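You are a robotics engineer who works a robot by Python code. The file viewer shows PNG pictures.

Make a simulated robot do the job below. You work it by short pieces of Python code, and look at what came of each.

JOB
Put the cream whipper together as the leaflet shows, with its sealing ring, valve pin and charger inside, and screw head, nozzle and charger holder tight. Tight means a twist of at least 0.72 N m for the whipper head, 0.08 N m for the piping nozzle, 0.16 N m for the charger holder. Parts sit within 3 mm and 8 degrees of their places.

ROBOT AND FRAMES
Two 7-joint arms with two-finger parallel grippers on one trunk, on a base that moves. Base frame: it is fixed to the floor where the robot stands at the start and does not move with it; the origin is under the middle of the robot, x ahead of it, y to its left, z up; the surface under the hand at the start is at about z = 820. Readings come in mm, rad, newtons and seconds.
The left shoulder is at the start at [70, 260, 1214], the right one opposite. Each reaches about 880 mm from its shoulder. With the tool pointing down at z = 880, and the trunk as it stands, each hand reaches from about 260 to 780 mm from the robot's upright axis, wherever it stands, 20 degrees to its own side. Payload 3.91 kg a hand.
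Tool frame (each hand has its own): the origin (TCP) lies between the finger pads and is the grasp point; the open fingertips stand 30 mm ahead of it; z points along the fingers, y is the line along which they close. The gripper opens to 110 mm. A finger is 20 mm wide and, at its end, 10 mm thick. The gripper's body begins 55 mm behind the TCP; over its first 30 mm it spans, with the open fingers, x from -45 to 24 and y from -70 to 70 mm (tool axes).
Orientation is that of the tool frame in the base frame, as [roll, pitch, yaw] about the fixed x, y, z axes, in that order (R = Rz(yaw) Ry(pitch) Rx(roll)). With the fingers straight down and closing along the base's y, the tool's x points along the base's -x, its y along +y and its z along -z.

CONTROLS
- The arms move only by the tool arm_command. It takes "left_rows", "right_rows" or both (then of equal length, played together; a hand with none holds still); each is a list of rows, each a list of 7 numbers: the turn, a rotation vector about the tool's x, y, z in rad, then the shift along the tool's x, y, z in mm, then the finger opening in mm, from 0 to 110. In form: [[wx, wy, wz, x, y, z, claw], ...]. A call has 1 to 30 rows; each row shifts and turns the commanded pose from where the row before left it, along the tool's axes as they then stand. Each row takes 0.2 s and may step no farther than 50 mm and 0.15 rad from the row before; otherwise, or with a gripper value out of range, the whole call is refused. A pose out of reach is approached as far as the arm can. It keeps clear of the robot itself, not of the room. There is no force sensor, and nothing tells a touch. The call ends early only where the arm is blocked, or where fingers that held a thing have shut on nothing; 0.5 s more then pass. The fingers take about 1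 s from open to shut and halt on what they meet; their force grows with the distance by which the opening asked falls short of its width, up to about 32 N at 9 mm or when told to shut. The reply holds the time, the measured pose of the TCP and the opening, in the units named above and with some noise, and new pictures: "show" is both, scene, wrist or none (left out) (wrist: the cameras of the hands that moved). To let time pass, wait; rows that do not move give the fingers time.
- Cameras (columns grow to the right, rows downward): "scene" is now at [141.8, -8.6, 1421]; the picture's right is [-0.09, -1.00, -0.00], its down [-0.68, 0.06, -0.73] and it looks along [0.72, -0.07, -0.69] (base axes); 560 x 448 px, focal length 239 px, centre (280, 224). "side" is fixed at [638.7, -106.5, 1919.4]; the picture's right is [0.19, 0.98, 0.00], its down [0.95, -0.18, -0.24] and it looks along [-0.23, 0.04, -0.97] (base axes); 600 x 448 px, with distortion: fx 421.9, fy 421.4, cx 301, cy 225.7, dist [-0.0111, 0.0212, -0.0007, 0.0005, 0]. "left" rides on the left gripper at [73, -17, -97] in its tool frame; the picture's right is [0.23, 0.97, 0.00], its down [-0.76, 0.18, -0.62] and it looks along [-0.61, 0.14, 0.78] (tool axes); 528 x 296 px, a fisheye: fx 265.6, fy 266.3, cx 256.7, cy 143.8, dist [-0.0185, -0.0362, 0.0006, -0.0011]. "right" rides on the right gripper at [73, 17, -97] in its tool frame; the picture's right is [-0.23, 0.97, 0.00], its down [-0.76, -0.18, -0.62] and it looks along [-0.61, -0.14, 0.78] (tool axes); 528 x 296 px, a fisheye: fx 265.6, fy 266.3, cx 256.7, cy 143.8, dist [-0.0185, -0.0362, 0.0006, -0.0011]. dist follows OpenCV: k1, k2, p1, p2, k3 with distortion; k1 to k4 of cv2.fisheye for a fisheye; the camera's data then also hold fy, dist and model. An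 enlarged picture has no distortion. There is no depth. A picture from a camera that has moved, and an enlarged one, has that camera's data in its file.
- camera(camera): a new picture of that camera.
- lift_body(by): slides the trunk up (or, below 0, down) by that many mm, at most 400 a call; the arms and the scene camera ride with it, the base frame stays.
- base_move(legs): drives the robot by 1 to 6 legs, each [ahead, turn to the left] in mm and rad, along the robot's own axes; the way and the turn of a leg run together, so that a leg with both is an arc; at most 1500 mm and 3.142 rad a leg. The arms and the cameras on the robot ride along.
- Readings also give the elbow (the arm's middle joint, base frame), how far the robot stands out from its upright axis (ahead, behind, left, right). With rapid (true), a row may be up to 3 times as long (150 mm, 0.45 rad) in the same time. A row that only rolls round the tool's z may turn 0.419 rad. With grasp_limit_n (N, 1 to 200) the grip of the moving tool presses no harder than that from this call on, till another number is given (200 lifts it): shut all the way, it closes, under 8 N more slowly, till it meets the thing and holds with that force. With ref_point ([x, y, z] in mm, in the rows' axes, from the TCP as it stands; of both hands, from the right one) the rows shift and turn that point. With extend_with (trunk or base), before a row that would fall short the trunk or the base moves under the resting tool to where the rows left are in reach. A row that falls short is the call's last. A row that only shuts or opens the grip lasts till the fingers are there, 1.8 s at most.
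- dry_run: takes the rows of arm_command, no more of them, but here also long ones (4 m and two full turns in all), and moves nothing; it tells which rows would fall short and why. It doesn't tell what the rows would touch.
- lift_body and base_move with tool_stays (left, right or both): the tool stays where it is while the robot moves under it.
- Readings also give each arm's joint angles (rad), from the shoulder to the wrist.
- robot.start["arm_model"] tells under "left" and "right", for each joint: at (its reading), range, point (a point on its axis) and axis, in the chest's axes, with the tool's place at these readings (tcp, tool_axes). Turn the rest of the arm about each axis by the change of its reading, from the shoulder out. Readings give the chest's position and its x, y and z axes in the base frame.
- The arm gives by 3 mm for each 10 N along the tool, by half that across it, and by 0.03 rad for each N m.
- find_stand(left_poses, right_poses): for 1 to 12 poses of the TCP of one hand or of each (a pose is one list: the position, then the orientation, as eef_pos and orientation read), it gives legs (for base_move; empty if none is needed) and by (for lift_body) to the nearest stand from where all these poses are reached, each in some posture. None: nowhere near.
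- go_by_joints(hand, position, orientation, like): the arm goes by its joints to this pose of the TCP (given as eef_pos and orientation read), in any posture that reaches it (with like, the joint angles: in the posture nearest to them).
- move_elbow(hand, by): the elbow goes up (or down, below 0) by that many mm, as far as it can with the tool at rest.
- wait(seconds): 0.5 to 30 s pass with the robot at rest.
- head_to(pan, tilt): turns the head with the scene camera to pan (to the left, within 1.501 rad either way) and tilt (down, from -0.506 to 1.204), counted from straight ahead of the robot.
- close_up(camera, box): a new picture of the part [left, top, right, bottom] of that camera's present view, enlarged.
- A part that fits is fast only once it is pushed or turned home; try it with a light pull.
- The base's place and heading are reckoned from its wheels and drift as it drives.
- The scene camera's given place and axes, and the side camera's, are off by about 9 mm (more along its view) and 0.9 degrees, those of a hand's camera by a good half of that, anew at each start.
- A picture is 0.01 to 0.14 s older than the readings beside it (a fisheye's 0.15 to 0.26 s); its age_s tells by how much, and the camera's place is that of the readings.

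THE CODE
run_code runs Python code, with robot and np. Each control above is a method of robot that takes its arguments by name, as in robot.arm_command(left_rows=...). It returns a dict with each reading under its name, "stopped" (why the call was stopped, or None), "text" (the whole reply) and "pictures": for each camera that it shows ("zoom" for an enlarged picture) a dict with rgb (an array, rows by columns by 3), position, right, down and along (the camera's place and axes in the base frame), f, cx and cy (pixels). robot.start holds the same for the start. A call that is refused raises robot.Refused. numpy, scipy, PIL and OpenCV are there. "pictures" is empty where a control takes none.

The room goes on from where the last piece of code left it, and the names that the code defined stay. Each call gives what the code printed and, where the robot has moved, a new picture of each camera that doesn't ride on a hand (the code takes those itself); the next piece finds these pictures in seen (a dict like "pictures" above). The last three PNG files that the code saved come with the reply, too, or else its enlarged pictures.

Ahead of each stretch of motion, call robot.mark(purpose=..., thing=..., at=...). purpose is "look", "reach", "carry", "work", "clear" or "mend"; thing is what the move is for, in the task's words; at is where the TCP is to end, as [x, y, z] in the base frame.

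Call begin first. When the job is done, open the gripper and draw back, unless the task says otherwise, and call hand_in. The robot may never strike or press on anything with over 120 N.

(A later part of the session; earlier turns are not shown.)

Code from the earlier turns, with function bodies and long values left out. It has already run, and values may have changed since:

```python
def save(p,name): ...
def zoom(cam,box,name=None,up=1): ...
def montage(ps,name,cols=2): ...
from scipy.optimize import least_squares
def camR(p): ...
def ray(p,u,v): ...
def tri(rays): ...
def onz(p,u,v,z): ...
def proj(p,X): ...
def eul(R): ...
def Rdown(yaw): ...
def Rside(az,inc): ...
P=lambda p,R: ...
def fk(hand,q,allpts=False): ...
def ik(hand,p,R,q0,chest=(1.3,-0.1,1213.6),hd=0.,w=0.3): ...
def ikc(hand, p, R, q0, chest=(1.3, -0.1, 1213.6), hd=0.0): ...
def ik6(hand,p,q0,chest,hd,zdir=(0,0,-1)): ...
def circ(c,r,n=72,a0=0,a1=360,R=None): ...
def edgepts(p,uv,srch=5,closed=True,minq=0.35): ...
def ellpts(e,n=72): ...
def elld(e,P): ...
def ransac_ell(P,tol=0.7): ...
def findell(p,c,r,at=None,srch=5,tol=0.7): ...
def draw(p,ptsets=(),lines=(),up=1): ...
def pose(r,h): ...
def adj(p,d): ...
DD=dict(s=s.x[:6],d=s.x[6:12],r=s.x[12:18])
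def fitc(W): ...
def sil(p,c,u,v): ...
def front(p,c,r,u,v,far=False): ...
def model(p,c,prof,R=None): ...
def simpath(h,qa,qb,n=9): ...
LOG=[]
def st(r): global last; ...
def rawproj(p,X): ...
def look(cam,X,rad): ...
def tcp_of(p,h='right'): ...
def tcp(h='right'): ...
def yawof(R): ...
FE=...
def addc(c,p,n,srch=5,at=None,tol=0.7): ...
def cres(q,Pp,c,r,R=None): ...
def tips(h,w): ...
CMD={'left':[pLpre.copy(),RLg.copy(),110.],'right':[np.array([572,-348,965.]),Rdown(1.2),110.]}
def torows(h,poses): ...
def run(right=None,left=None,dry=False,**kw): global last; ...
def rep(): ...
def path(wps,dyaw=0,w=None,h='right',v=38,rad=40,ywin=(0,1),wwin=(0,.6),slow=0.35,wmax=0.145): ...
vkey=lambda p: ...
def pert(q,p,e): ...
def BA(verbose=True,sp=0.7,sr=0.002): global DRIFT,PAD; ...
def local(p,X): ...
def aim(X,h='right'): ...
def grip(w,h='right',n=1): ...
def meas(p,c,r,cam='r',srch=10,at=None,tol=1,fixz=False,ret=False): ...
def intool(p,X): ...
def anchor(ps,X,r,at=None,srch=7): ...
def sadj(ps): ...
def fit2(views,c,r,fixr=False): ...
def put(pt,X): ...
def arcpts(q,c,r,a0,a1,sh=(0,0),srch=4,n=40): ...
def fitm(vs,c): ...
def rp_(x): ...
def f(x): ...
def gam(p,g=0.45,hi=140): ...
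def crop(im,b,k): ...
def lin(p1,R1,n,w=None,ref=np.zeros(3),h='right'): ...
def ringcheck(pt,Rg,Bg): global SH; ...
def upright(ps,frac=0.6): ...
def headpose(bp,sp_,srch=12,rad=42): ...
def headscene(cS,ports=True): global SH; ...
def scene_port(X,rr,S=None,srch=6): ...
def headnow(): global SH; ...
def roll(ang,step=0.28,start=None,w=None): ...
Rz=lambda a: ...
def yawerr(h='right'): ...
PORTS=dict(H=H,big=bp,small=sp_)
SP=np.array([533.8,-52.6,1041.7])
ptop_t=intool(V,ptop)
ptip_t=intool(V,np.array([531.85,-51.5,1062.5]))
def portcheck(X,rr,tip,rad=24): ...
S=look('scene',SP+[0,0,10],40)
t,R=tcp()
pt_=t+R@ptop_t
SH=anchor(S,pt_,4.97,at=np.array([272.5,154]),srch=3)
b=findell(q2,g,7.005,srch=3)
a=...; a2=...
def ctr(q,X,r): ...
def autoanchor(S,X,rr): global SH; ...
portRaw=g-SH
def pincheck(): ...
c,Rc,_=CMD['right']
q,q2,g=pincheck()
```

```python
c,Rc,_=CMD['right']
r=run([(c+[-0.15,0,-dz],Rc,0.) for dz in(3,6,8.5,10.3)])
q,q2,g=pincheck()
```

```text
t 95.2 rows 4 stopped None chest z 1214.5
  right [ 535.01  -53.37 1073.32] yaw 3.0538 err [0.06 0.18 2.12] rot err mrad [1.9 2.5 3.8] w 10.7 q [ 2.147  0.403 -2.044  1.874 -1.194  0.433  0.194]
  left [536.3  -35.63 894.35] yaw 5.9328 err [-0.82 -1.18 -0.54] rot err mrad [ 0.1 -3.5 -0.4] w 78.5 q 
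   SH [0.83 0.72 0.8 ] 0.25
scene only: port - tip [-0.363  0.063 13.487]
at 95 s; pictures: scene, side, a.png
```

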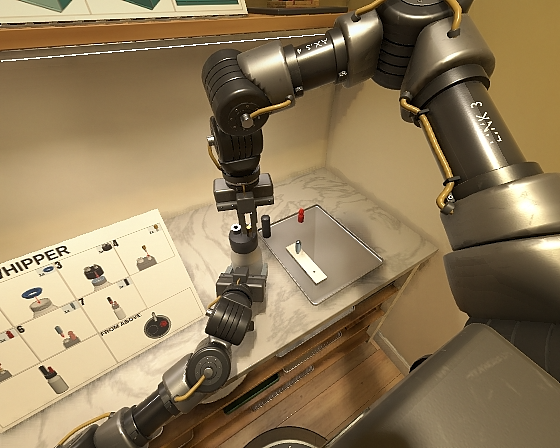

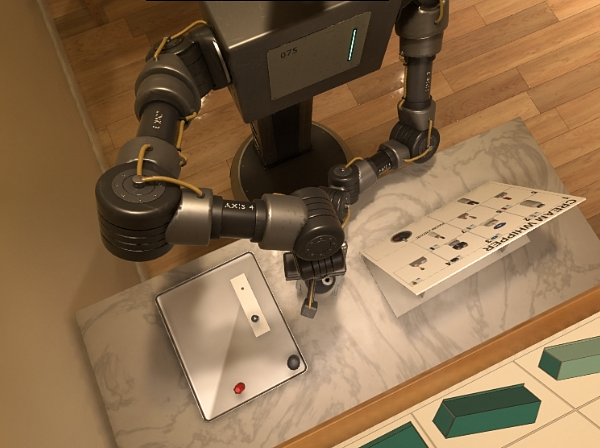

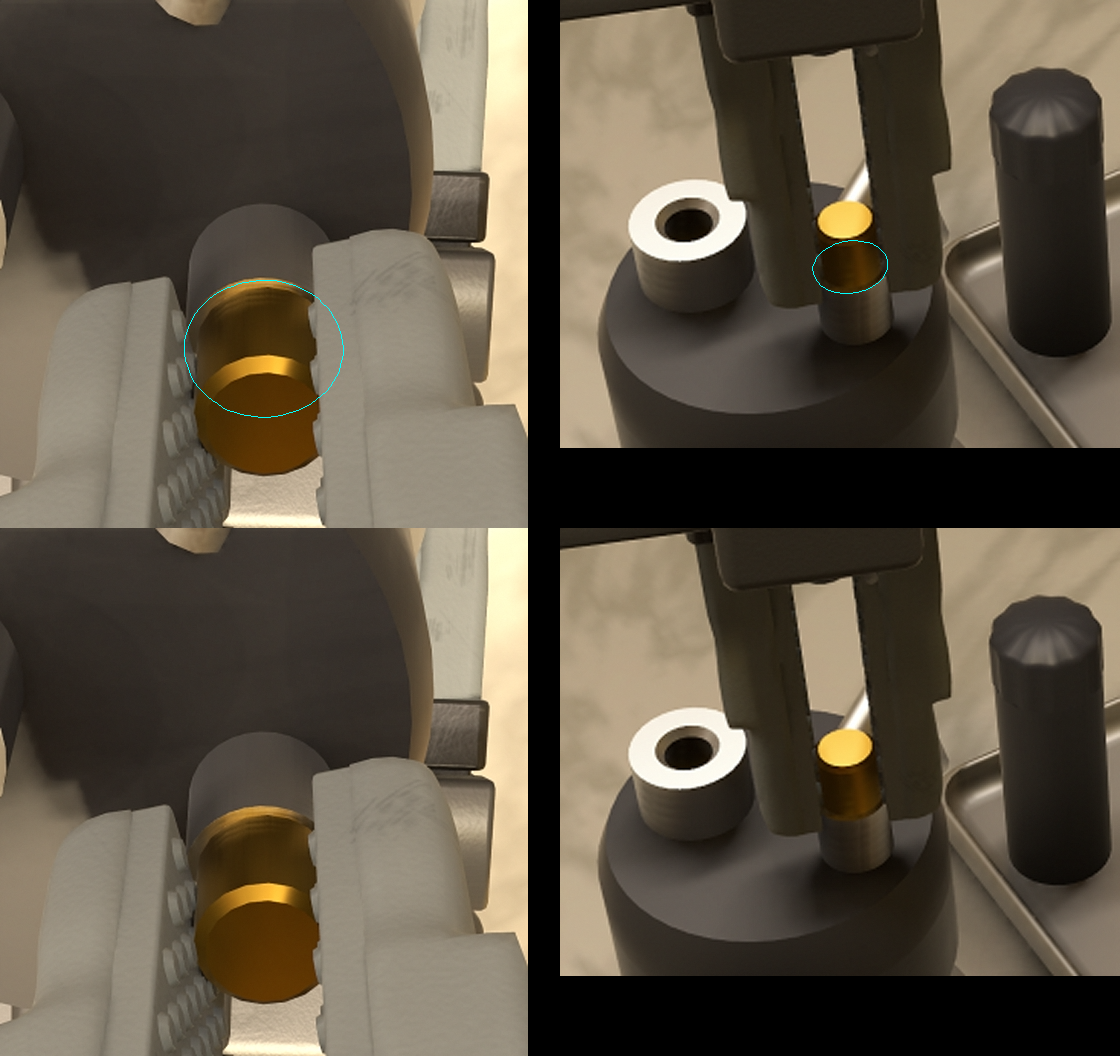

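```python
robot.mark(purpose='clear',thing='valve pin',at=[535,-53,1105])
c,Rc,_=CMD['right'];cPin=c.copy()
r=run(grip(22))
N0=FE['nozzle'].copy()
robot.mark(purpose='reach',thing='piping nozzle',at=[float(N0[0]),float(N0[1]),871])
ps=path([c+[0,0,55],[700,-225,1050],[N0[0],N0[1],975],[N0[0],N0[1],918]],dyaw=4.45-yawof(Rc),v=45,rad=40,ywin=(0.08,0.92),w=40,wwin=(0.12,1))
print([(p.round(),w) for p,_,w in ps][:5]);run(ps,dry=True)
```

```text
t 96.0 rows 1 stopped None chest z 1214.4
  right [ 534.22  -52.49 1071.84] yaw 3.0525 err [-0.73  1.06  0.64] rot err mrad [0.8 1.7 2.5] w 22.0 q [ 2.142  0.403 -2.046  1.876 -1.192  0.428  0.195]
  left [536.3  -35.63 894.35] yaw 5.9328 err [-0.82 -1.18 -0.54] rot err mrad [ 0.1 -3.5 -0.4] w 78.5 q 
[(array([ 535.,  -54., 1093.]), 22.0), (array([ 547.,  -66., 1118.]), 40.0), (array([ 571.,  -91., 1109.]), 40.0), (array([ 596., -117., 1098.]), 40.0), (array([ 620., -142., 1087.]), 40.0)]
every row is in reach
at 96 s; pictures: scene, side
```

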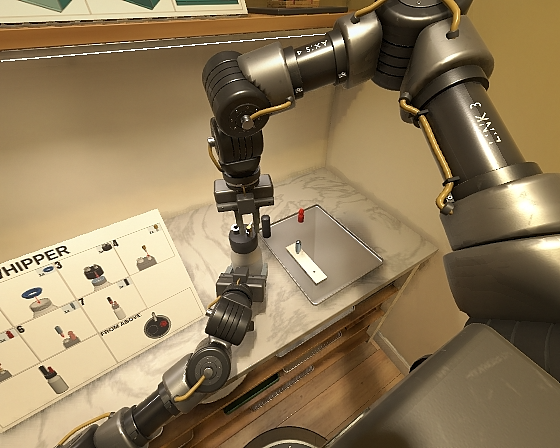

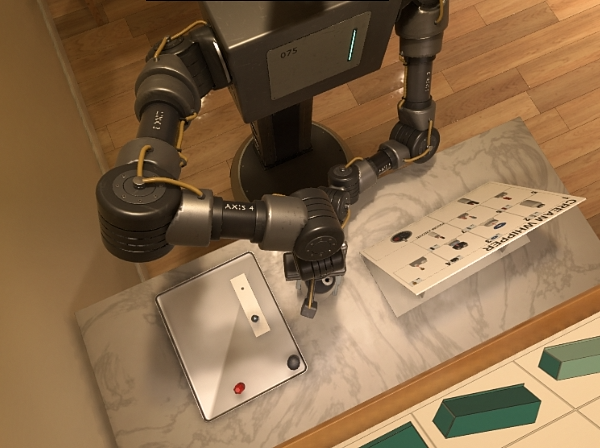

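```python
ps=path([c+[0,0,58],[645,-210,1030],[N0[0],N0[1],955],[N0[0],N0[1],918]],dyaw=4.45-yawof(Rc),v=45,rad=40,ywin=(0.08,0.92),w=40,wwin=(0.12,1))
print([(p.round(),w) for p,_,w in ps])
r=run(ps)
V=look('right',N0-[0,0,25],30);S=look('scene',N0-[0,0,10],60);q=adj(V,DD['r'])
montage([draw(q,lines=model(q,N0,[(10.85,823.5),(10.85,850)]),up=1),V,S,look('scene',SP+[0,0,10],40)],'a.png')
```

```text
[(array([ 535.,  -54., 1093.]), 22.0), (array([ 543.,  -66., 1118.]), 40.0), (array([ 562.,  -92., 1105.]), 40.0), (array([ 580., -118., 1088.]), 40.0), (array([ 598., -143., 1072.]), 40.0), (array([ 616., -169., 1056.]), 40.0), (array([ 635., -194., 1039.]), 40.0), (array([ 657., -215., 1022.]), 40.0), (array([ 683., -231., 1003.]), 40.0), (array([ 709., -245.,  985.]), 40.0), (array([ 735., -260.,  965.]), 40.0), (array([ 751., -269.,  938.]), 40.0), (array([ 751., -269.,  918.]), 40.0)]
t 99.5 rows 13 stopped None chest z 1212.6
  right [ 752.46 -268.92  918.21] yaw 4.4481 err [ 1.   -0.09  0.21] rot err mrad [-1.  -1.5 -1.9] w 39.9 q [ 1.684  0.445 -2.309  0.695 -1.168  0.583 -2.293]
  left [536.22 -35.56 894.36] yaw 5.9326 err [-0.9  -1.11 -0.54] rot err mrad [ 0.3 -2.7 -0.6] w 78.5 q
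at 100 s; pictures: scene, side, a.png
```

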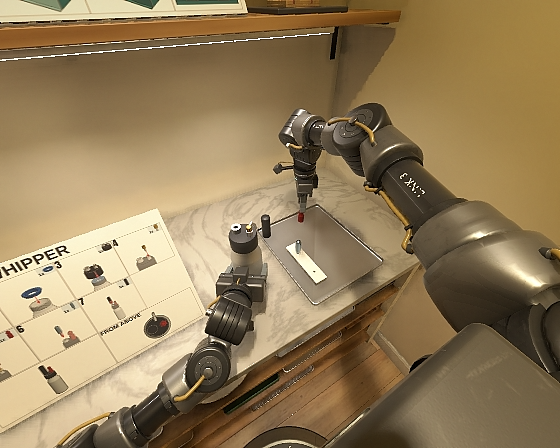

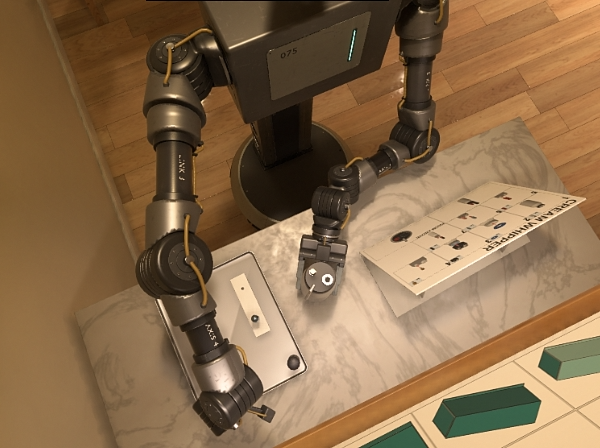

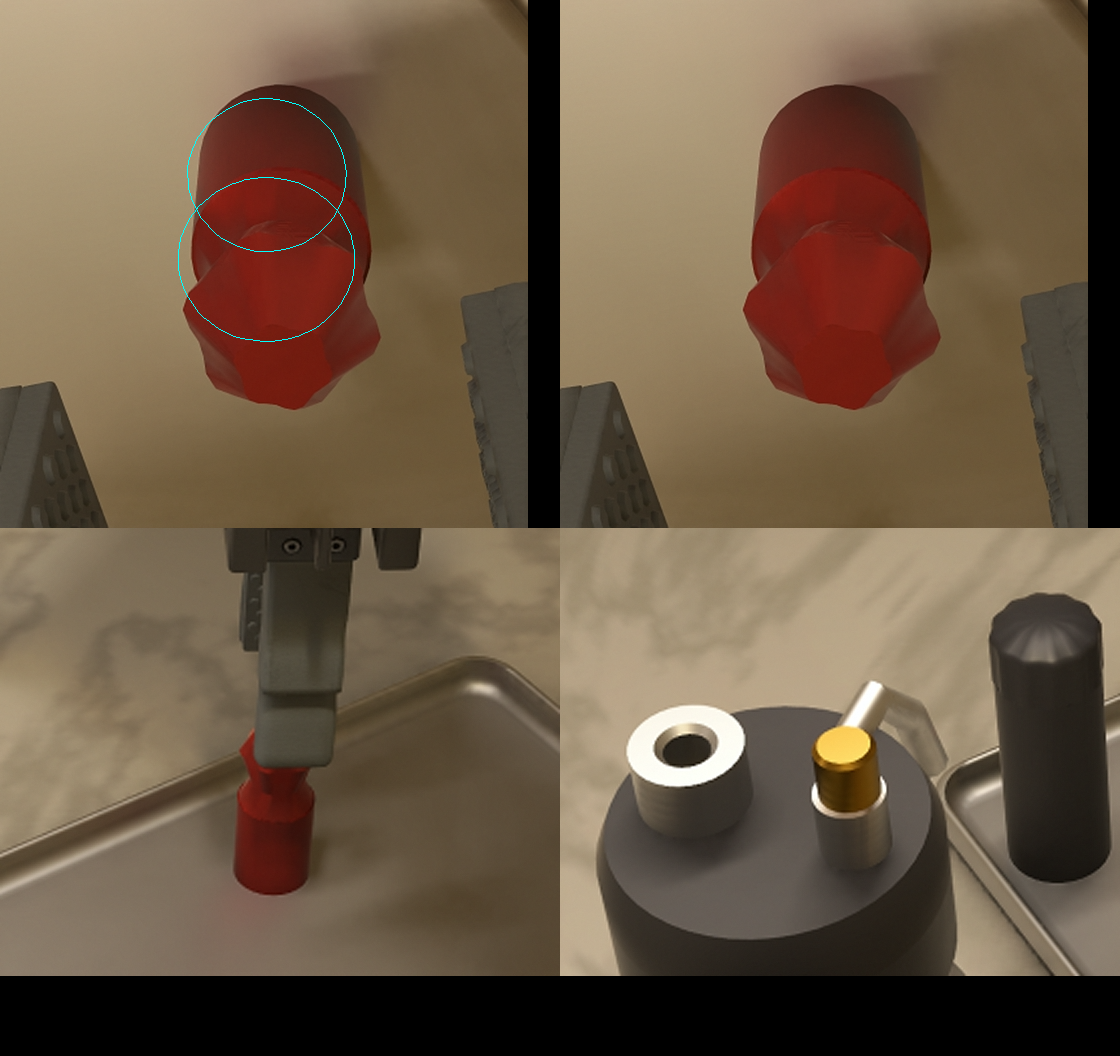

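```python
t,R=tcp();az=np.degrees(np.arctan2(*(q['position']-N0)[1::-1]))
n1=onz(q,281,250,850)
for sr in(4,2):
    a=arcpts(q,np.r_[n1[:2],823.5],10.95,az-80,az+80,srch=sr);cc,rr=fitc(np.array([onz(q,u,v,823.5) for u,v in a]));n1=np.r_[cc,850];print(cc,rr)
print('cyl top',onz(q,281,250,850),'tip',onz(q,283,368,879.4),front(q,n1,rr,281,168))
for z in(865,867,869):
    s1,s2=onz(q,183,310,z),onz(q,381,338,z);print(z,(s1+s2)/2,np.linalg.norm(s1-s2)/2,np.degrees(np.arctan2(*(s2-s1)[1::-1])))
print('in tool',intool(V,np.r_[cc,823.5]),'closing axis',np.degrees(yawof(R))+90)
```

```text
[ 753.876 -268.081] 10.917757766171363
[ 753.878 -268.084] 10.921164835930119
cyl top [ 753.828 -268.214  850.   ] tip [ 753.942 -268.132  879.4  ] 851.7
865 [ 752.893 -270.217  865.   ] 11.562567386040083 -37.07770785072962
867 [ 753.372 -269.288  867.   ] 11.412504013554976 -37.077707850729524
869 [ 753.851 -268.358  869.   ] 11.262440641069903 -37.07770785072966
in tool [ 1.232  0.987 94.713] closing axis 344.85746419205
at 100 s; pictures: none, as the robot has not moved
```

```python
c,Rc,_=CMD['right']
ps=path([c+Rc@[1.3,1.0,47.2]],v=18,w=32);ps+=[(ps[-1][0],Rc,32.),(ps[-1][0],Rc,0.)]
r=run(ps,grasp_limit_n=20)
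t,R=tcp();V=look('right',t+R@[0,0,20],28);q=adj(V,DD['r']);nb=t+R@[0,0,47.5]
montage([draw(q,lines=model(q,nb,[(10.92,nb[2]),(10.92,nb[2]+28)])),V],'a.png')
```

```text
t 101.7 rows 6 stopped None chest z 1212.6
  right [ 753.13 -267.3   871.76] yaw 4.4519 err [0.37 0.54 0.96] rot err mrad [-0.4 -1.7  1.9] w 20.3 q [ 1.581  0.407 -2.337  0.602 -1.082  0.611 -2.283]
  left [536.22 -35.55 894.35] yaw 5.9327 err [-0.9  -1.09 -0.54] rot err mrad [ 0.3 -2.7 -0.5] w 78.5 q
at 102 s; pictures: scene, side, a.png
```

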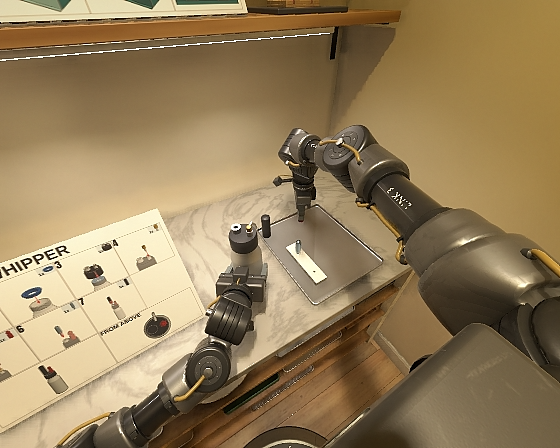

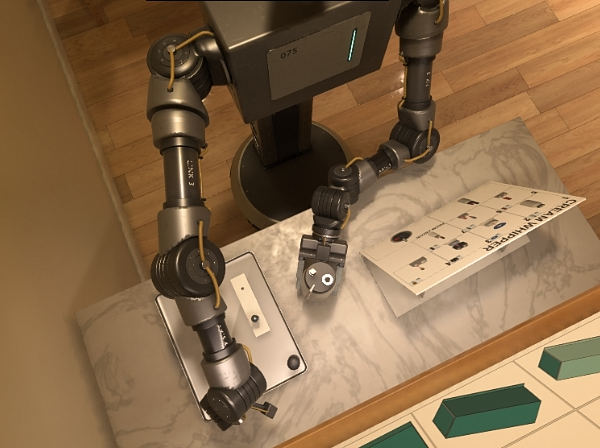

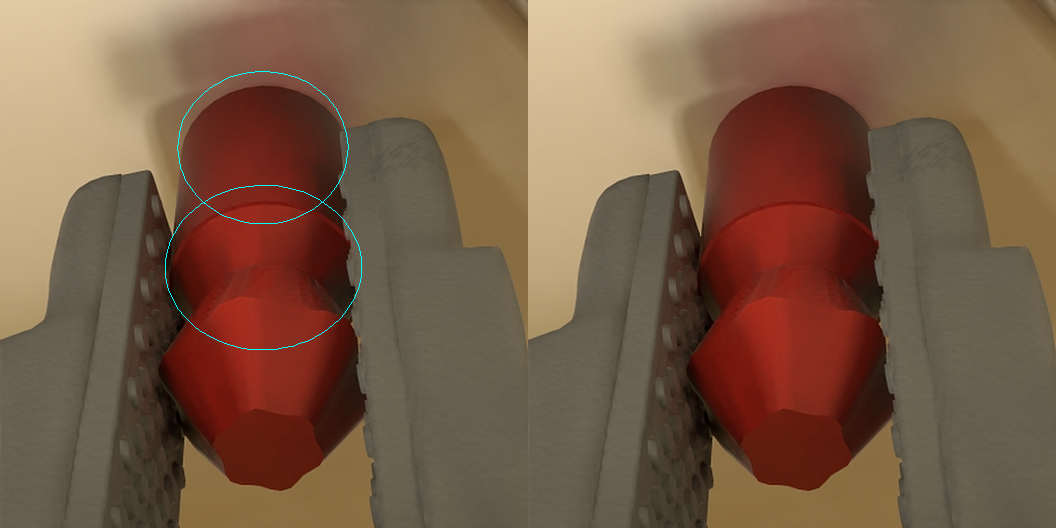

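```python
az=np.degrees(np.arctan2(*(q['position']-N0)[1::-1]))
a=arcpts(q,nb,10.92,az-55,az+70,sh=(2,14),srch=4);a2=arcpts(q,nb+[0,0,28],10.92,az-55,az+60,sh=(1,16),srch=3)
for z in(45,46,47,48,49):
    for nm,aa,dz in(('bottom',a,0),('top',a2,28)):
        cc,rr=fitc(np.array([onz(q,u,v,t[2]-z+dz) for u,v in aa]));print(z,nm,intool(V,np.r_[cc,t[2]-z+dz]),round(rr,2),end=' ')
    print('tip',intool(V,onz(q,267,450,t[2]-z+55.9)))
Sn=look('scene',N0-[0,0,25],60);q2=adj(Sn,DD['s'])
Ln=look('left',N0-[0,0,25],50);ql=adj(Ln,DD['l'])
montage([draw(q,[a,a2]),draw(q2,lines=[proj(q2,x) for x in tips('right',20.3)]),Ln],'a.png',3)
```

```text
45 bottom [-0.661  0.195 45.   ] 10.8 45 top [-0.19   0.351 17.001] 10.61 tip [  0.234   0.426 -10.899]
46 bottom [-1.197  0.074 46.   ] 10.87 46 top [-0.849  0.203 18.   ] 10.7 tip [-0.625  0.233 -9.9  ]
47 bottom [-1.734 -0.047 47.   ] 10.94 47 top [-1.508  0.054 19.   ] 10.79 tip [-1.484  0.039 -8.9  ]
48 bottom [-2.27  -0.168 48.   ] 11.02 48 top [-2.168 -0.094 20.   ] 10.88 tip [-2.343 -0.154 -7.9  ]
49 bottom [-2.806 -0.289 48.999] 11.09 49 top [-2.827 -0.242 20.999] 10.97 tip [-3.202 -0.348 -6.901]
at 102 s; pictures: a.png
```

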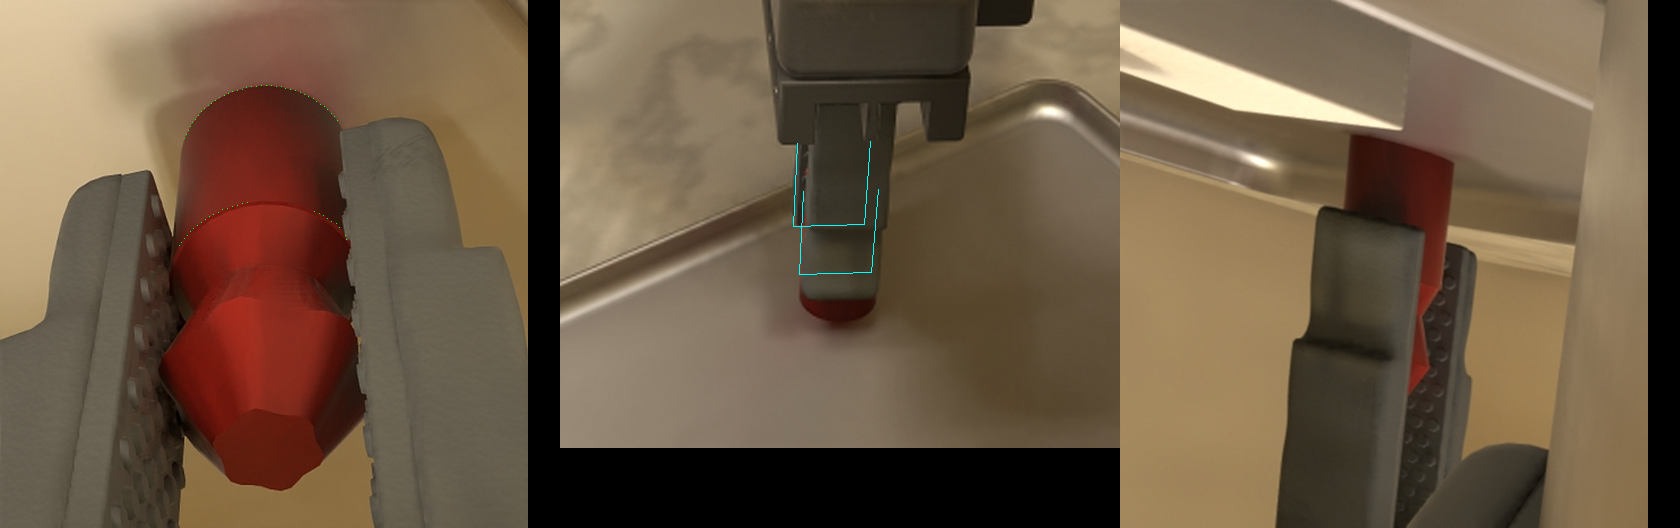

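```python
nb_t=np.array([-1.7,-0.03,47.0])
robot.mark(purpose='carry',thing='piping nozzle',at=[533,-53,1082])
c,Rc,_=CMD['right'];e=np.r_[cPin[:2],1134]-Rdown(6.0)@[-1.7,0,0]
ps=path([c+[-8,0,85],[640,-190,1040],[570,-110,1138],e],dyaw=6.0-yawof(Rc),v=45,rad=45,ywin=(0.1,0.95))
print([p.round() for p,_,w in ps]);run(ps,dry=True);r=run(ps)
t,R=tcp();V=look('right',SP+[0,0,20],38);S=look('scene',SP+[0,0,35],50);Vb=look('right',PORTS['big'],22)
bp=meas(Vb,PORTS['big'],11.157,srch=14);q=adj(V,DD['r']);q2=sadj(S);nb=t+R@nb_t
montage([draw(q,lines=model(q,nb,[(10.92,nb[2])])),draw(q2,lines=model(q2,nb,[(10.92,nb[2])])),Vb],'a.png',3)
```

```text
[array([ 751., -268.,  892.]), array([ 747., -267.,  927.]), array([ 735., -260.,  957.]), array([ 715., -246.,  979.]), array([ 693., -229.,  997.]), array([ 670., -213., 1016.]), array([ 649., -196., 1035.]), array([ 630., -178., 1055.]), array([ 613., -159., 1078.]), array([ 597., -141., 1100.]), array([ 580., -121., 1121.]), array([ 562.,  -97., 1135.]), array([ 544.,  -70., 1135.]), array([ 533.,  -53., 1134.])]
every row is in reach
t 105.0 rows 14 stopped None chest z 1212.6
  right [ 534.1   -50.55 1134.87] yaw 6.0045 err [0.79 2.52 0.87] rot err mrad [-0.3 -1.   4.5] w 20.5 q [ 2.285  0.375 -2.061  1.82  -1.215  0.588 -2.798]
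  left [536.4  -35.66 894.36] yaw 5.9326 err [-0.72 -1.2  -0.53] rot err mrad [ 0.  -3.5 -0.6] w 78.5 q 
   fit [ 555.89  -24.42 1043.37] n 120 rms 0.18
at 105 s; pictures: scene, side, a.png
```

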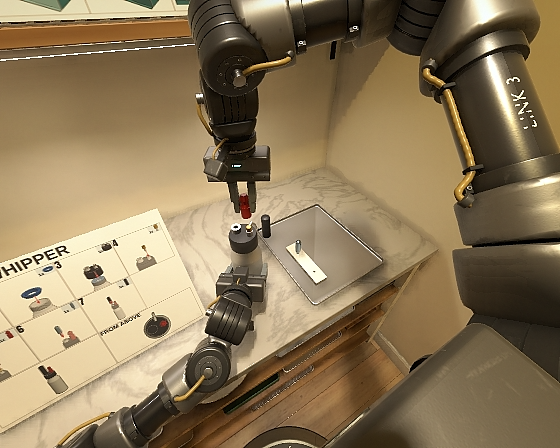

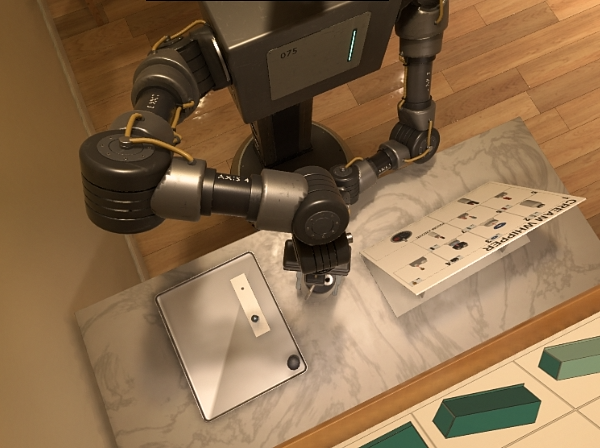

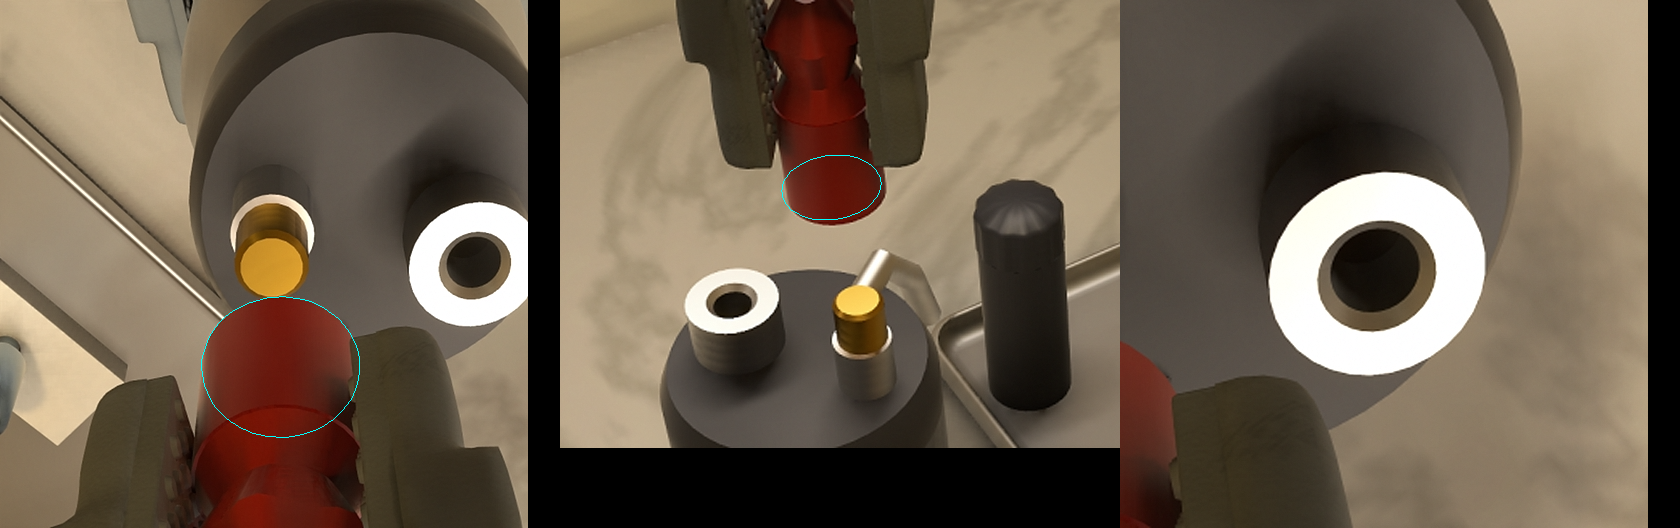

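```python
autoanchor(S,bp,11.157);q2=sadj(S)
BS=(PORTS['small_fixed']-PORTS['big_fixed'])[:3]/2+(PORTS['small']-PORTS['big'])/2;BS[2]=0;print(BS,bp+BS)
ptop=meas(V,bp+BS+[0,0,12],5.0,at=np.array([271.5,267]),srch=3,fixz=True)
b=findell(q2,bp+BS+[0,0,12],5,srch=2.5);print('scene pin',fitc(np.array([onz(q2,u,v,bp[2]+12) for u,v in b])))
def facing(q,X): return np.degrees(np.arctan2(*(q['position']-X)[1::-1]))
g=nb.copy()
for sr in(5,2):
    a=arcpts(q,g,10.92,facing(q,g)-55,facing(q,g)+70,srch=sr);b=arcpts(q2,g,10.92,facing(q2,g)-80,facing(q2,g)+80,srch=sr);g=fitm([(q,a,10.92,0),(q2,b,10.92,0)],g)
print('nozzle bottom',g,nb,intool(V,g),'port - nozzle',bp+BS-g)
```

```text
SH [1.65 2.04 1.74] 0.18
[-21.636 -27.203   0.   ] [ 534.249  -51.621 1043.372]
   fit [534.77 -52.09   4.96] n 120 rms 0.14
scene pin (array([534.552, -51.892]), np.float64(4.98289062615215))
   fitm [ 535.8   -50.97 1087.83] 0.91
   fitm [ 535.84  -51.01 1087.77] 0.82
nozzle bottom [ 535.839  -51.013 1087.774] [ 535.774  -51.061 1087.874] [-1.749  0.034 47.1  ] port - nozzle [ -1.59   -0.608 -44.402]
at 105 s; pictures: none, as the robot has not moved
```

```python
nb_t=intool(V,g)
def nozcheck(rr=10.92,off=None,tipt=None):
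    global bp
    off=BS if off is None else off;tipt=nb_t if tipt is None else tipt
    t,R=tcp();Vb=look('right',bp,22);bp=meas(Vb,bp,11.157,srch=18);g=t+R@tipt;V=look('right',g+[0,0,8],32);S=look('scene',SP+[0,10,15],45);autoanchor(S,bp,11.157);q=adj(V,DD['r']);q2=sadj(S)
    print('hand only: port - part',(bp+off-g).round(2))
    try:
        for sr in(5,2):
            a=arcpts(q,g,rr,facing(q,g)-55,facing(q,g)+70,srch=sr);b=arcpts(q2,g,rr,facing(q2,g)-80,facing(q2,g)+80,srch=sr);g=fitm([(q,a,rr,0),(q2,b,rr,0)],g)
    except Exception as e: print(e)
    print('in tool',intool(V,g).round(2),'port - part',(bp+off-g).round(2))
    g0=t+R@tipt;qb=adj(Vb,DD['r']);montage([draw(q,lines=model(q,g0,[(rr,g0[2])])),S,draw(qb,lines=model(qb,bp,[(11.157,bp[2])]))],'a.png',3);return bp+off-g
r=run(path([CMD['right'][0]+[-1.2,-0.2,-28.5]],v=14))
d=nozcheck()
```

```text
t 106.3 rows 4 stopped None chest z 1212.6
  right [ 533.47  -52.95 1106.24] yaw 6.0016 err [1.36 0.33 0.74] rot err mrad [-2.4 -0.7  1.6] w 20.5 q [ 2.231  0.389 -2.066  1.861 -1.189  0.518 -2.765]
  left [536.4  -35.66 894.36] yaw 5.9326 err [-0.72 -1.2  -0.53] rot err mrad [ 0.  -3.5 -0.6] w 78.5 q 
   fit [ 556.75  -25.34 1041.66] n 108 rms 0.23
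   SH [1.16 1.22 1.2 ] 0.22
hand only: port - part [ -0.08   0.97 -17.48]
   fitm [ 536.02  -54.03 1057.13] 0.85
   fitm [ 536.17  -54.13 1056.76] 0.51
in tool [-2.85 -0.29 49.48] port - part [ -1.05   1.59 -15.1 ]
at 106 s; pictures: scene, side, a.png
```

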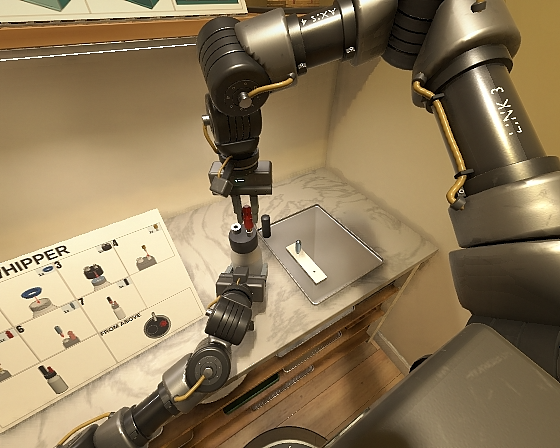

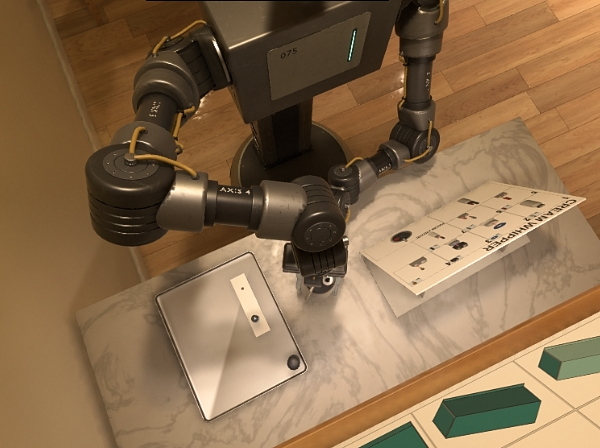

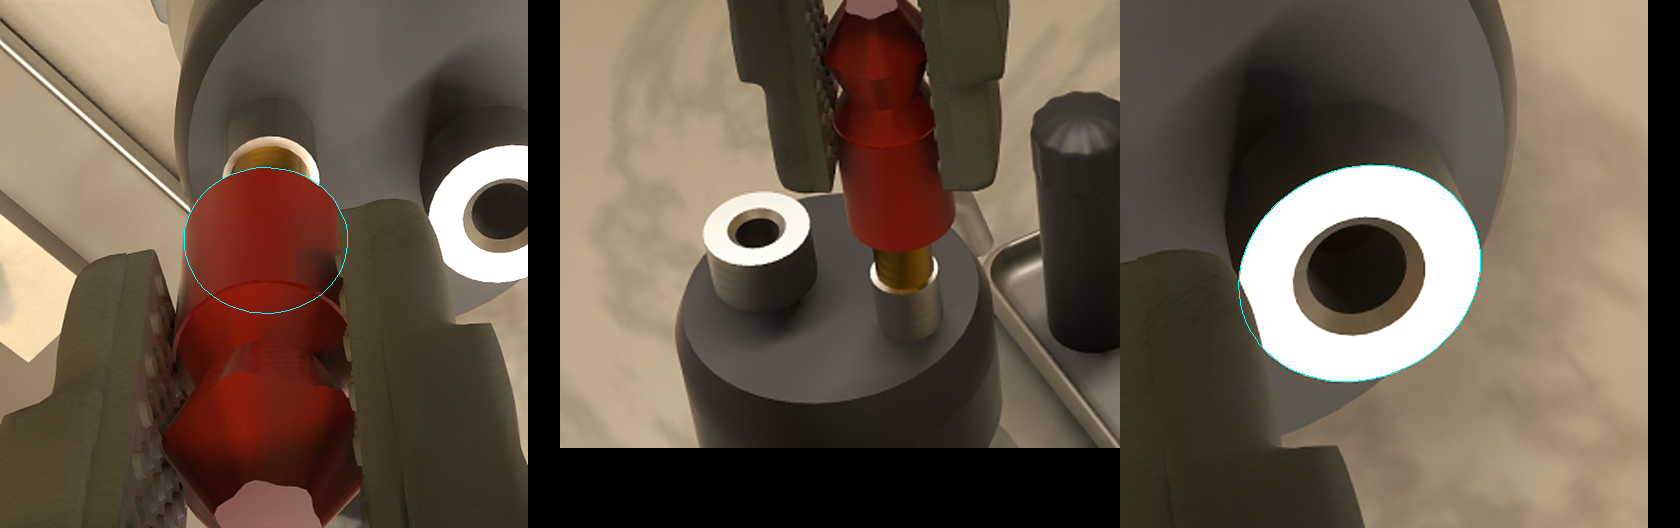

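```python
def joint(rr,off,tipt,small=True,bigarc=None):
    global bp,SH
    t,R=tcp();g=t+R@tipt;Vb=look('right',bp,22);V=look('right',g+[0,0,8],32);S=look('scene',SP+[0,10,15],45)
    q=adj(V,DD['r']);qb=adj(Vb,DD['r']);bp,pb=meas(Vb,bp,11.157,srch=18,ret=True);autoanchor(S,bp,11.157);q2=sadj(S);q20=adj(S,DD['s'])
    sb=findell(q2,bp,11.157,srch=3);dd=g-q20['position'];dd/=np.linalg.norm(dd);x=np.r_[bp,SH]
    for sr in(7,2):
        q2['position']=q20['position']+x[3:];sn=arcpts(q2,g,rr,facing(q2,g)-75,facing(q2,g)+75,srch=sr)
        if small: hs=arcpts(q,x[:3]+BS,7.005,facing(q,g)-60,facing(q,g)+60,srch=min(sr,4))
        def f(x):
            q2['position']=q20['position']+x[3:];return np.r_[cres(qb,pb,x[:3],11.157)*.5,cres(q2,sb,x[:3],11.157),cres(q2,sn,g,rr)*2,(cres(q,hs,x[:3]+BS,7.005) if small else []),10*x[3:]@dd]
        s=least_squares(f,x,loss='soft_l1',f_scale=.5);x=s.x
    bp,SH=x[:3],x[3:];print('joint rms',np.sqrt(np.mean(s.fun**2)).round(2),'port - part',(bp+off-g).round(2),'SH',SH.round(2));return bp+off-g
d=joint(10.92,BS,nb_t)
```

```text
fit [ 556.88  -25.36 1041.41] n 108 rms 0.24
   SH [1.1  1.21 1.13] 0.24
joint rms 1.05 port - part [ -0.99   1.01 -15.67] SH [1.71 1.2  1.7 ]
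at 106 s; pictures: 596_zoom.png, 598_zoom.png, 600_zoom.png
```

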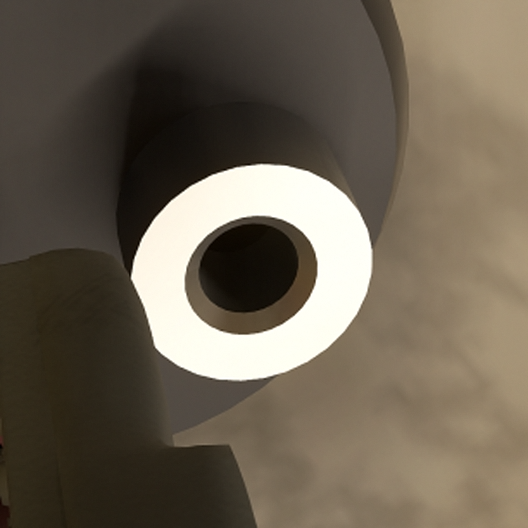

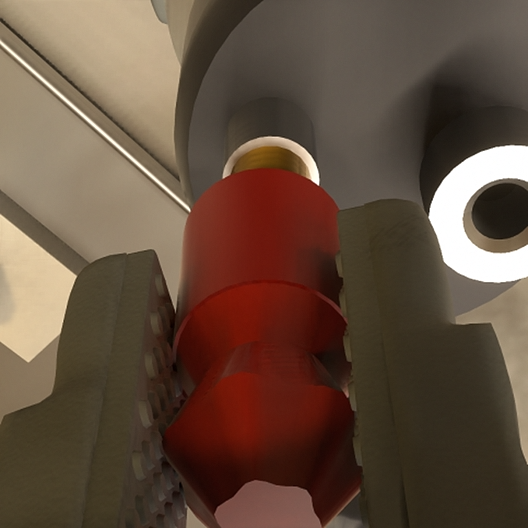

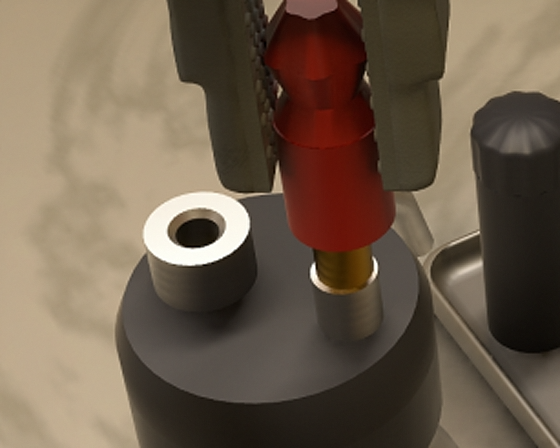

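```python
c,Rc,_=CMD['right']
r=run([(c+[-0.6,0.35,-dz],Rc,0.) for dz in(2,6,10,13)])
d=joint(10.92,BS,nb_t,small=False)
```

```text
t 107.5 rows 4 stopped None chest z 1212.6
  right [ 532.05  -52.46 1093.73] yaw 6.0027 err [0.54 0.46 1.23] rot err mrad [-3.3 -0.1  2.7] w 20.5 q [ 2.208  0.391 -2.068  1.876 -1.176  0.489 -2.749]
  left [536.4  -35.66 894.35] yaw 5.9325 err [-0.72 -1.21 -0.55] rot err mrad [ 0.1 -3.4 -0.6] w 78.5 q 
   fit [ 556.74  -25.36 1043.13] n 94 rms 0.25
   SH [1.87 1.24 2.  ] 0.35
joint rms 0.23 port - part [ 1.01  0.54 -2.92] SH [2.12 1.29 2.04]
at 107 s; pictures: scene, side, 606_zoom.png, 608_zoom.png, 610_zoom.png
```

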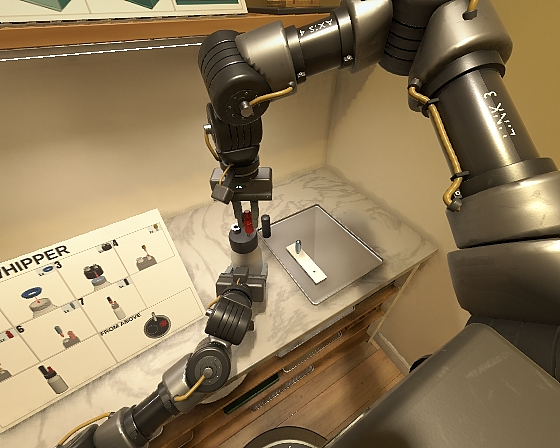

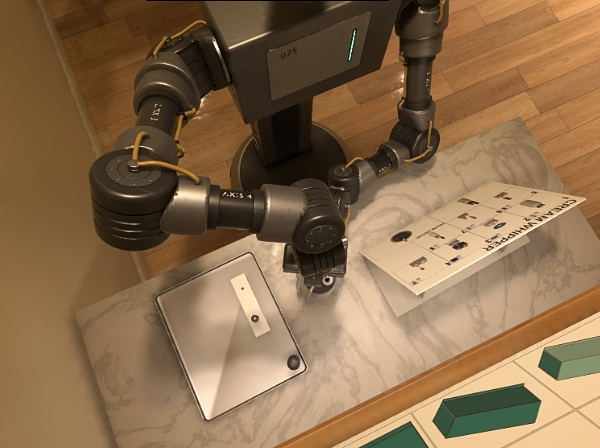

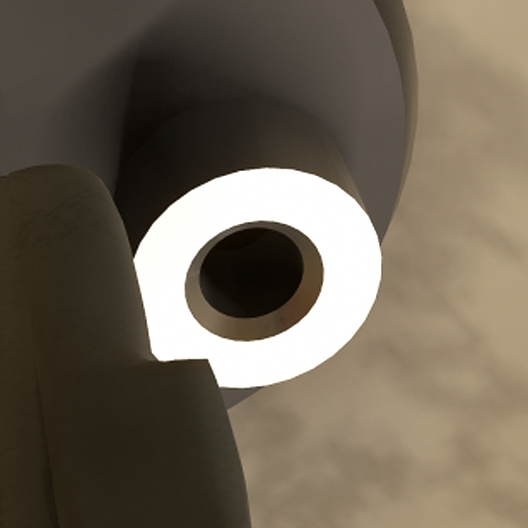

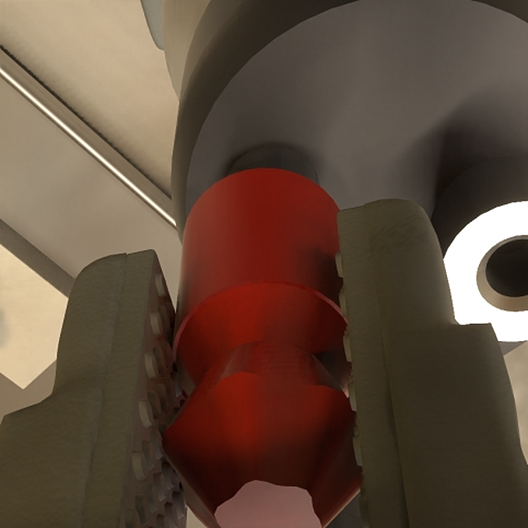

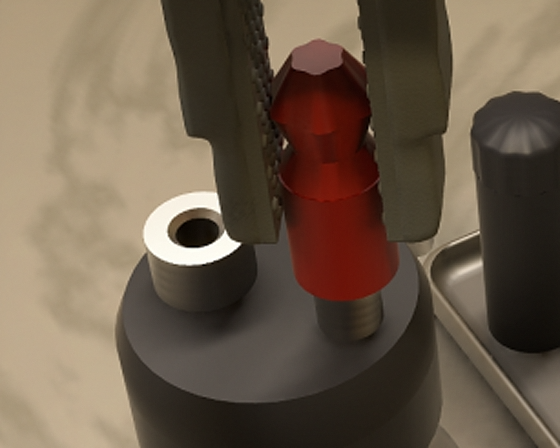

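```python
c,Rc,_=CMD['right']
r=run([(c+[0.4,0.2,-dz],Rc,0.) for dz in(1,2.5,4,6)])
d=joint(10.92,BS,nb_t,small=False)
def view(pt,rr,rad=32):
    t,R=tcp();g=t+R@pt;V=look('right',g+[0,0,15],rad);S=look('scene',SP+[0,10,20],55);q=adj(V,DD['r']);montage([draw(q,lines=[proj(q,circ(g,rr))]),S],'a.png');return V,S
_=view(nb_t,10.92)
```

```text
t 109.2 rows 4 stopped None chest z 1212.6
  right [ 532.03  -52.04 1086.78] yaw 6.0017 err [0.11 0.68 0.28] rot err mrad [-4.4 -3.3  1.7] w 20.5 q [ 2.196  0.389 -2.07   1.88  -1.173  0.473 -2.744]
  left [537.91 -35.11 894.79] yaw 5.9303 err [ 0.79 -0.66 -0.1 ] rot err mrad [-0.  -4.6 -2.9] w 78.5 q 
   fit [ 556.07  -25.18 1041.95] n 89 rms 0.26
   SH [1.09 1.32 1.13] 0.45
joint rms 0.25 port - part [0.25 0.34 2.74] SH [1.29 1.36 1.16]
at 109 s; pictures: scene, side, a.png
```

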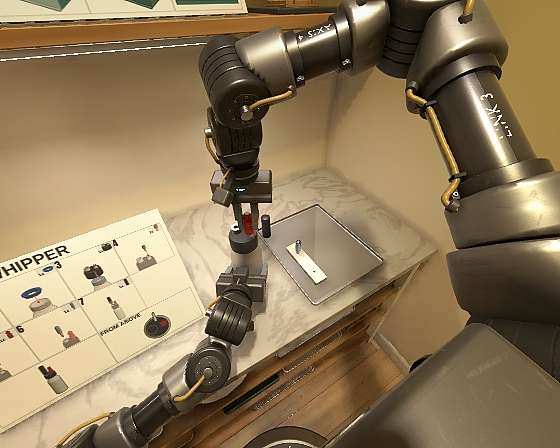

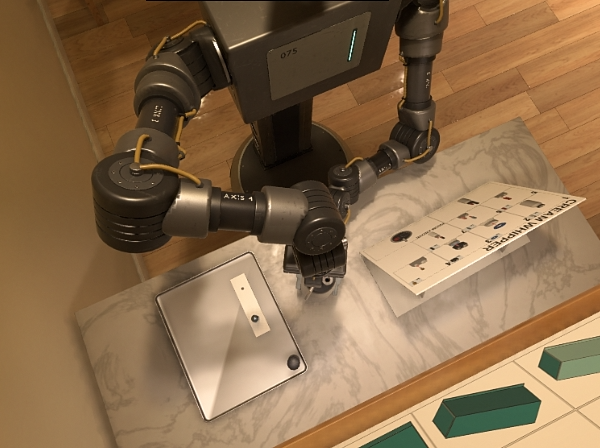

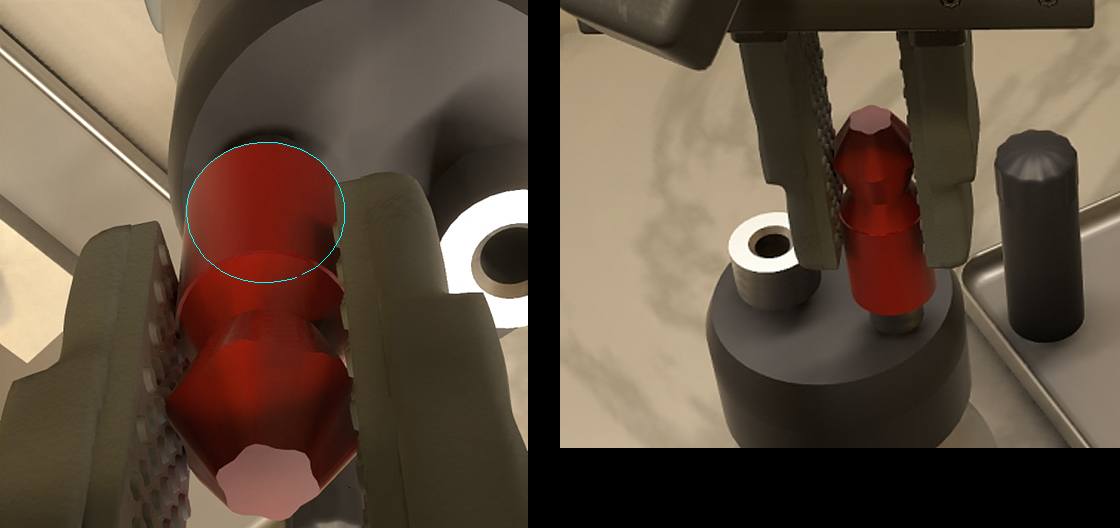

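```python
c,Rc,_=CMD['right']
r=run([(c+[0,0,-dz],Rc,0.) for dz in(2.5,5)])
d=joint(10.92,BS,nb_t,small=False);_=view(nb_t,10.92)
try: print(robot.dry_run(right_rows=[[0,0,0.28,0,0,0,0]]*3,ref_point=[float(x) for x in nb_t])['text'])
except Exception as e: print('refused',e)
```

```text
t 109.9 rows 2 stopped None chest z 1212.6
  right [ 531.44  -52.61 1082.81] yaw 6.0019 err [-0.48  0.12  1.31] rot err mrad [-3.2 -4.4  1.9] w 20.5 q [ 2.189  0.393 -2.07   1.888 -1.168  0.461 -2.737]
  left [538.09 -35.19 894.3 ] yaw 5.9316 err [ 0.97 -0.74 -0.59] rot err mrad [ 1.  -6.6 -1.6] w 78.5 q 
   fit [ 555.36  -25.41 1041.45] n 89 rms 0.22
   SH [0.84 1.13 0.86] 0.54
joint rms 0.66 port - part [-1.38  0.62  8.57] SH [1.57 1.18 1.42]
every row is in reach
at 110 s; pictures: scene, side, a.png
```

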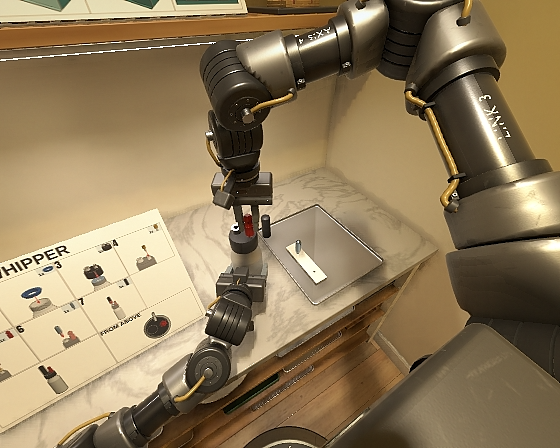

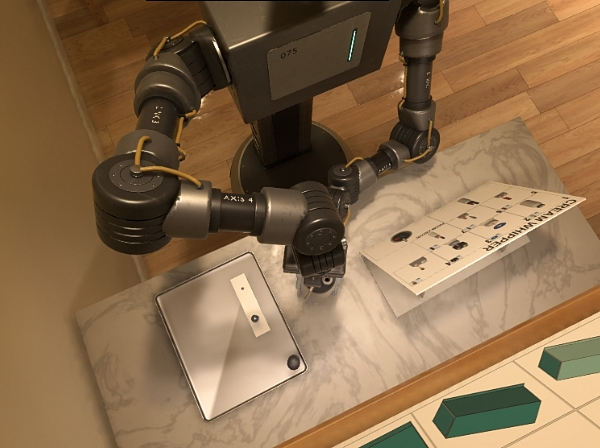

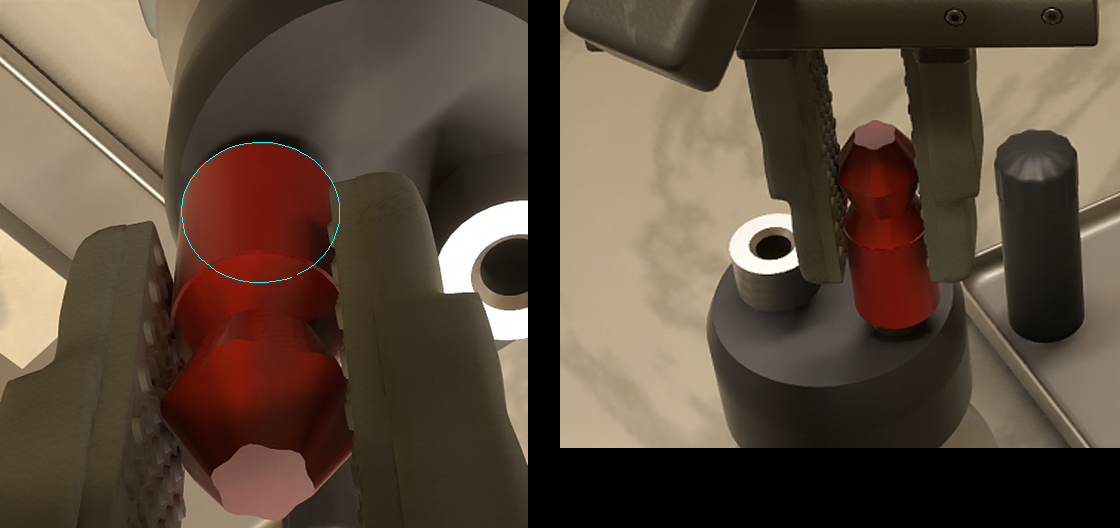

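```python
def screw(ang,ref,dz=0.,step=0.28,**kw):
    """clockwise turn about the part's axis; the first row adds the feed"""
    global last
    ref=np.array([ref[0],ref[1],0.]);n=int(np.ceil((ang-0.12)/step));w=CMD['right'][2]
    rows=[[0,0,0.12,0,0,float(dz),w]]+[[0,0,(ang-0.12)/n,0,0,0,w]]*n
    r=robot.arm_command(right_rows=rows,ref_point=[float(x) for x in ref],**kw);last=r;LOG.append(r)
    c,Rc,_=CMD['right'];R1=Rc@Rz(ang);CMD['right']=[c+Rc@(ref+[0,0,dz])-R1@ref,R1,w]
    print('t',r['time'],'stopped',r['stopped'],'chest z',r['chest position'][2]);rep();return r
robot.mark(purpose='work',thing='piping nozzle',at=[533.6,-53.2,1076])
r=screw(2.85,nb_t,dz=2.0,grasp_limit_n=11)
_=view(nb_t,10.92)
```

```text
t 112.6 stopped None chest z 1213.0
  right [ 535.18  -52.17 1079.33] yaw 3.1555 err [-0.18  0.96 -0.17] rot err mrad [ 3.6 -0.4  5.5] w 20.4 q [ 2.155  0.405 -2.035  1.871 -1.204  0.445  0.087]
  left [536.6  -35.52 894.45] yaw 5.9306 err [-0.52 -1.07 -0.45] rot err mrad [ 1.5 -5.4 -2.6] w 78.5 q
at 113 s; pictures: scene, side, a.png
```

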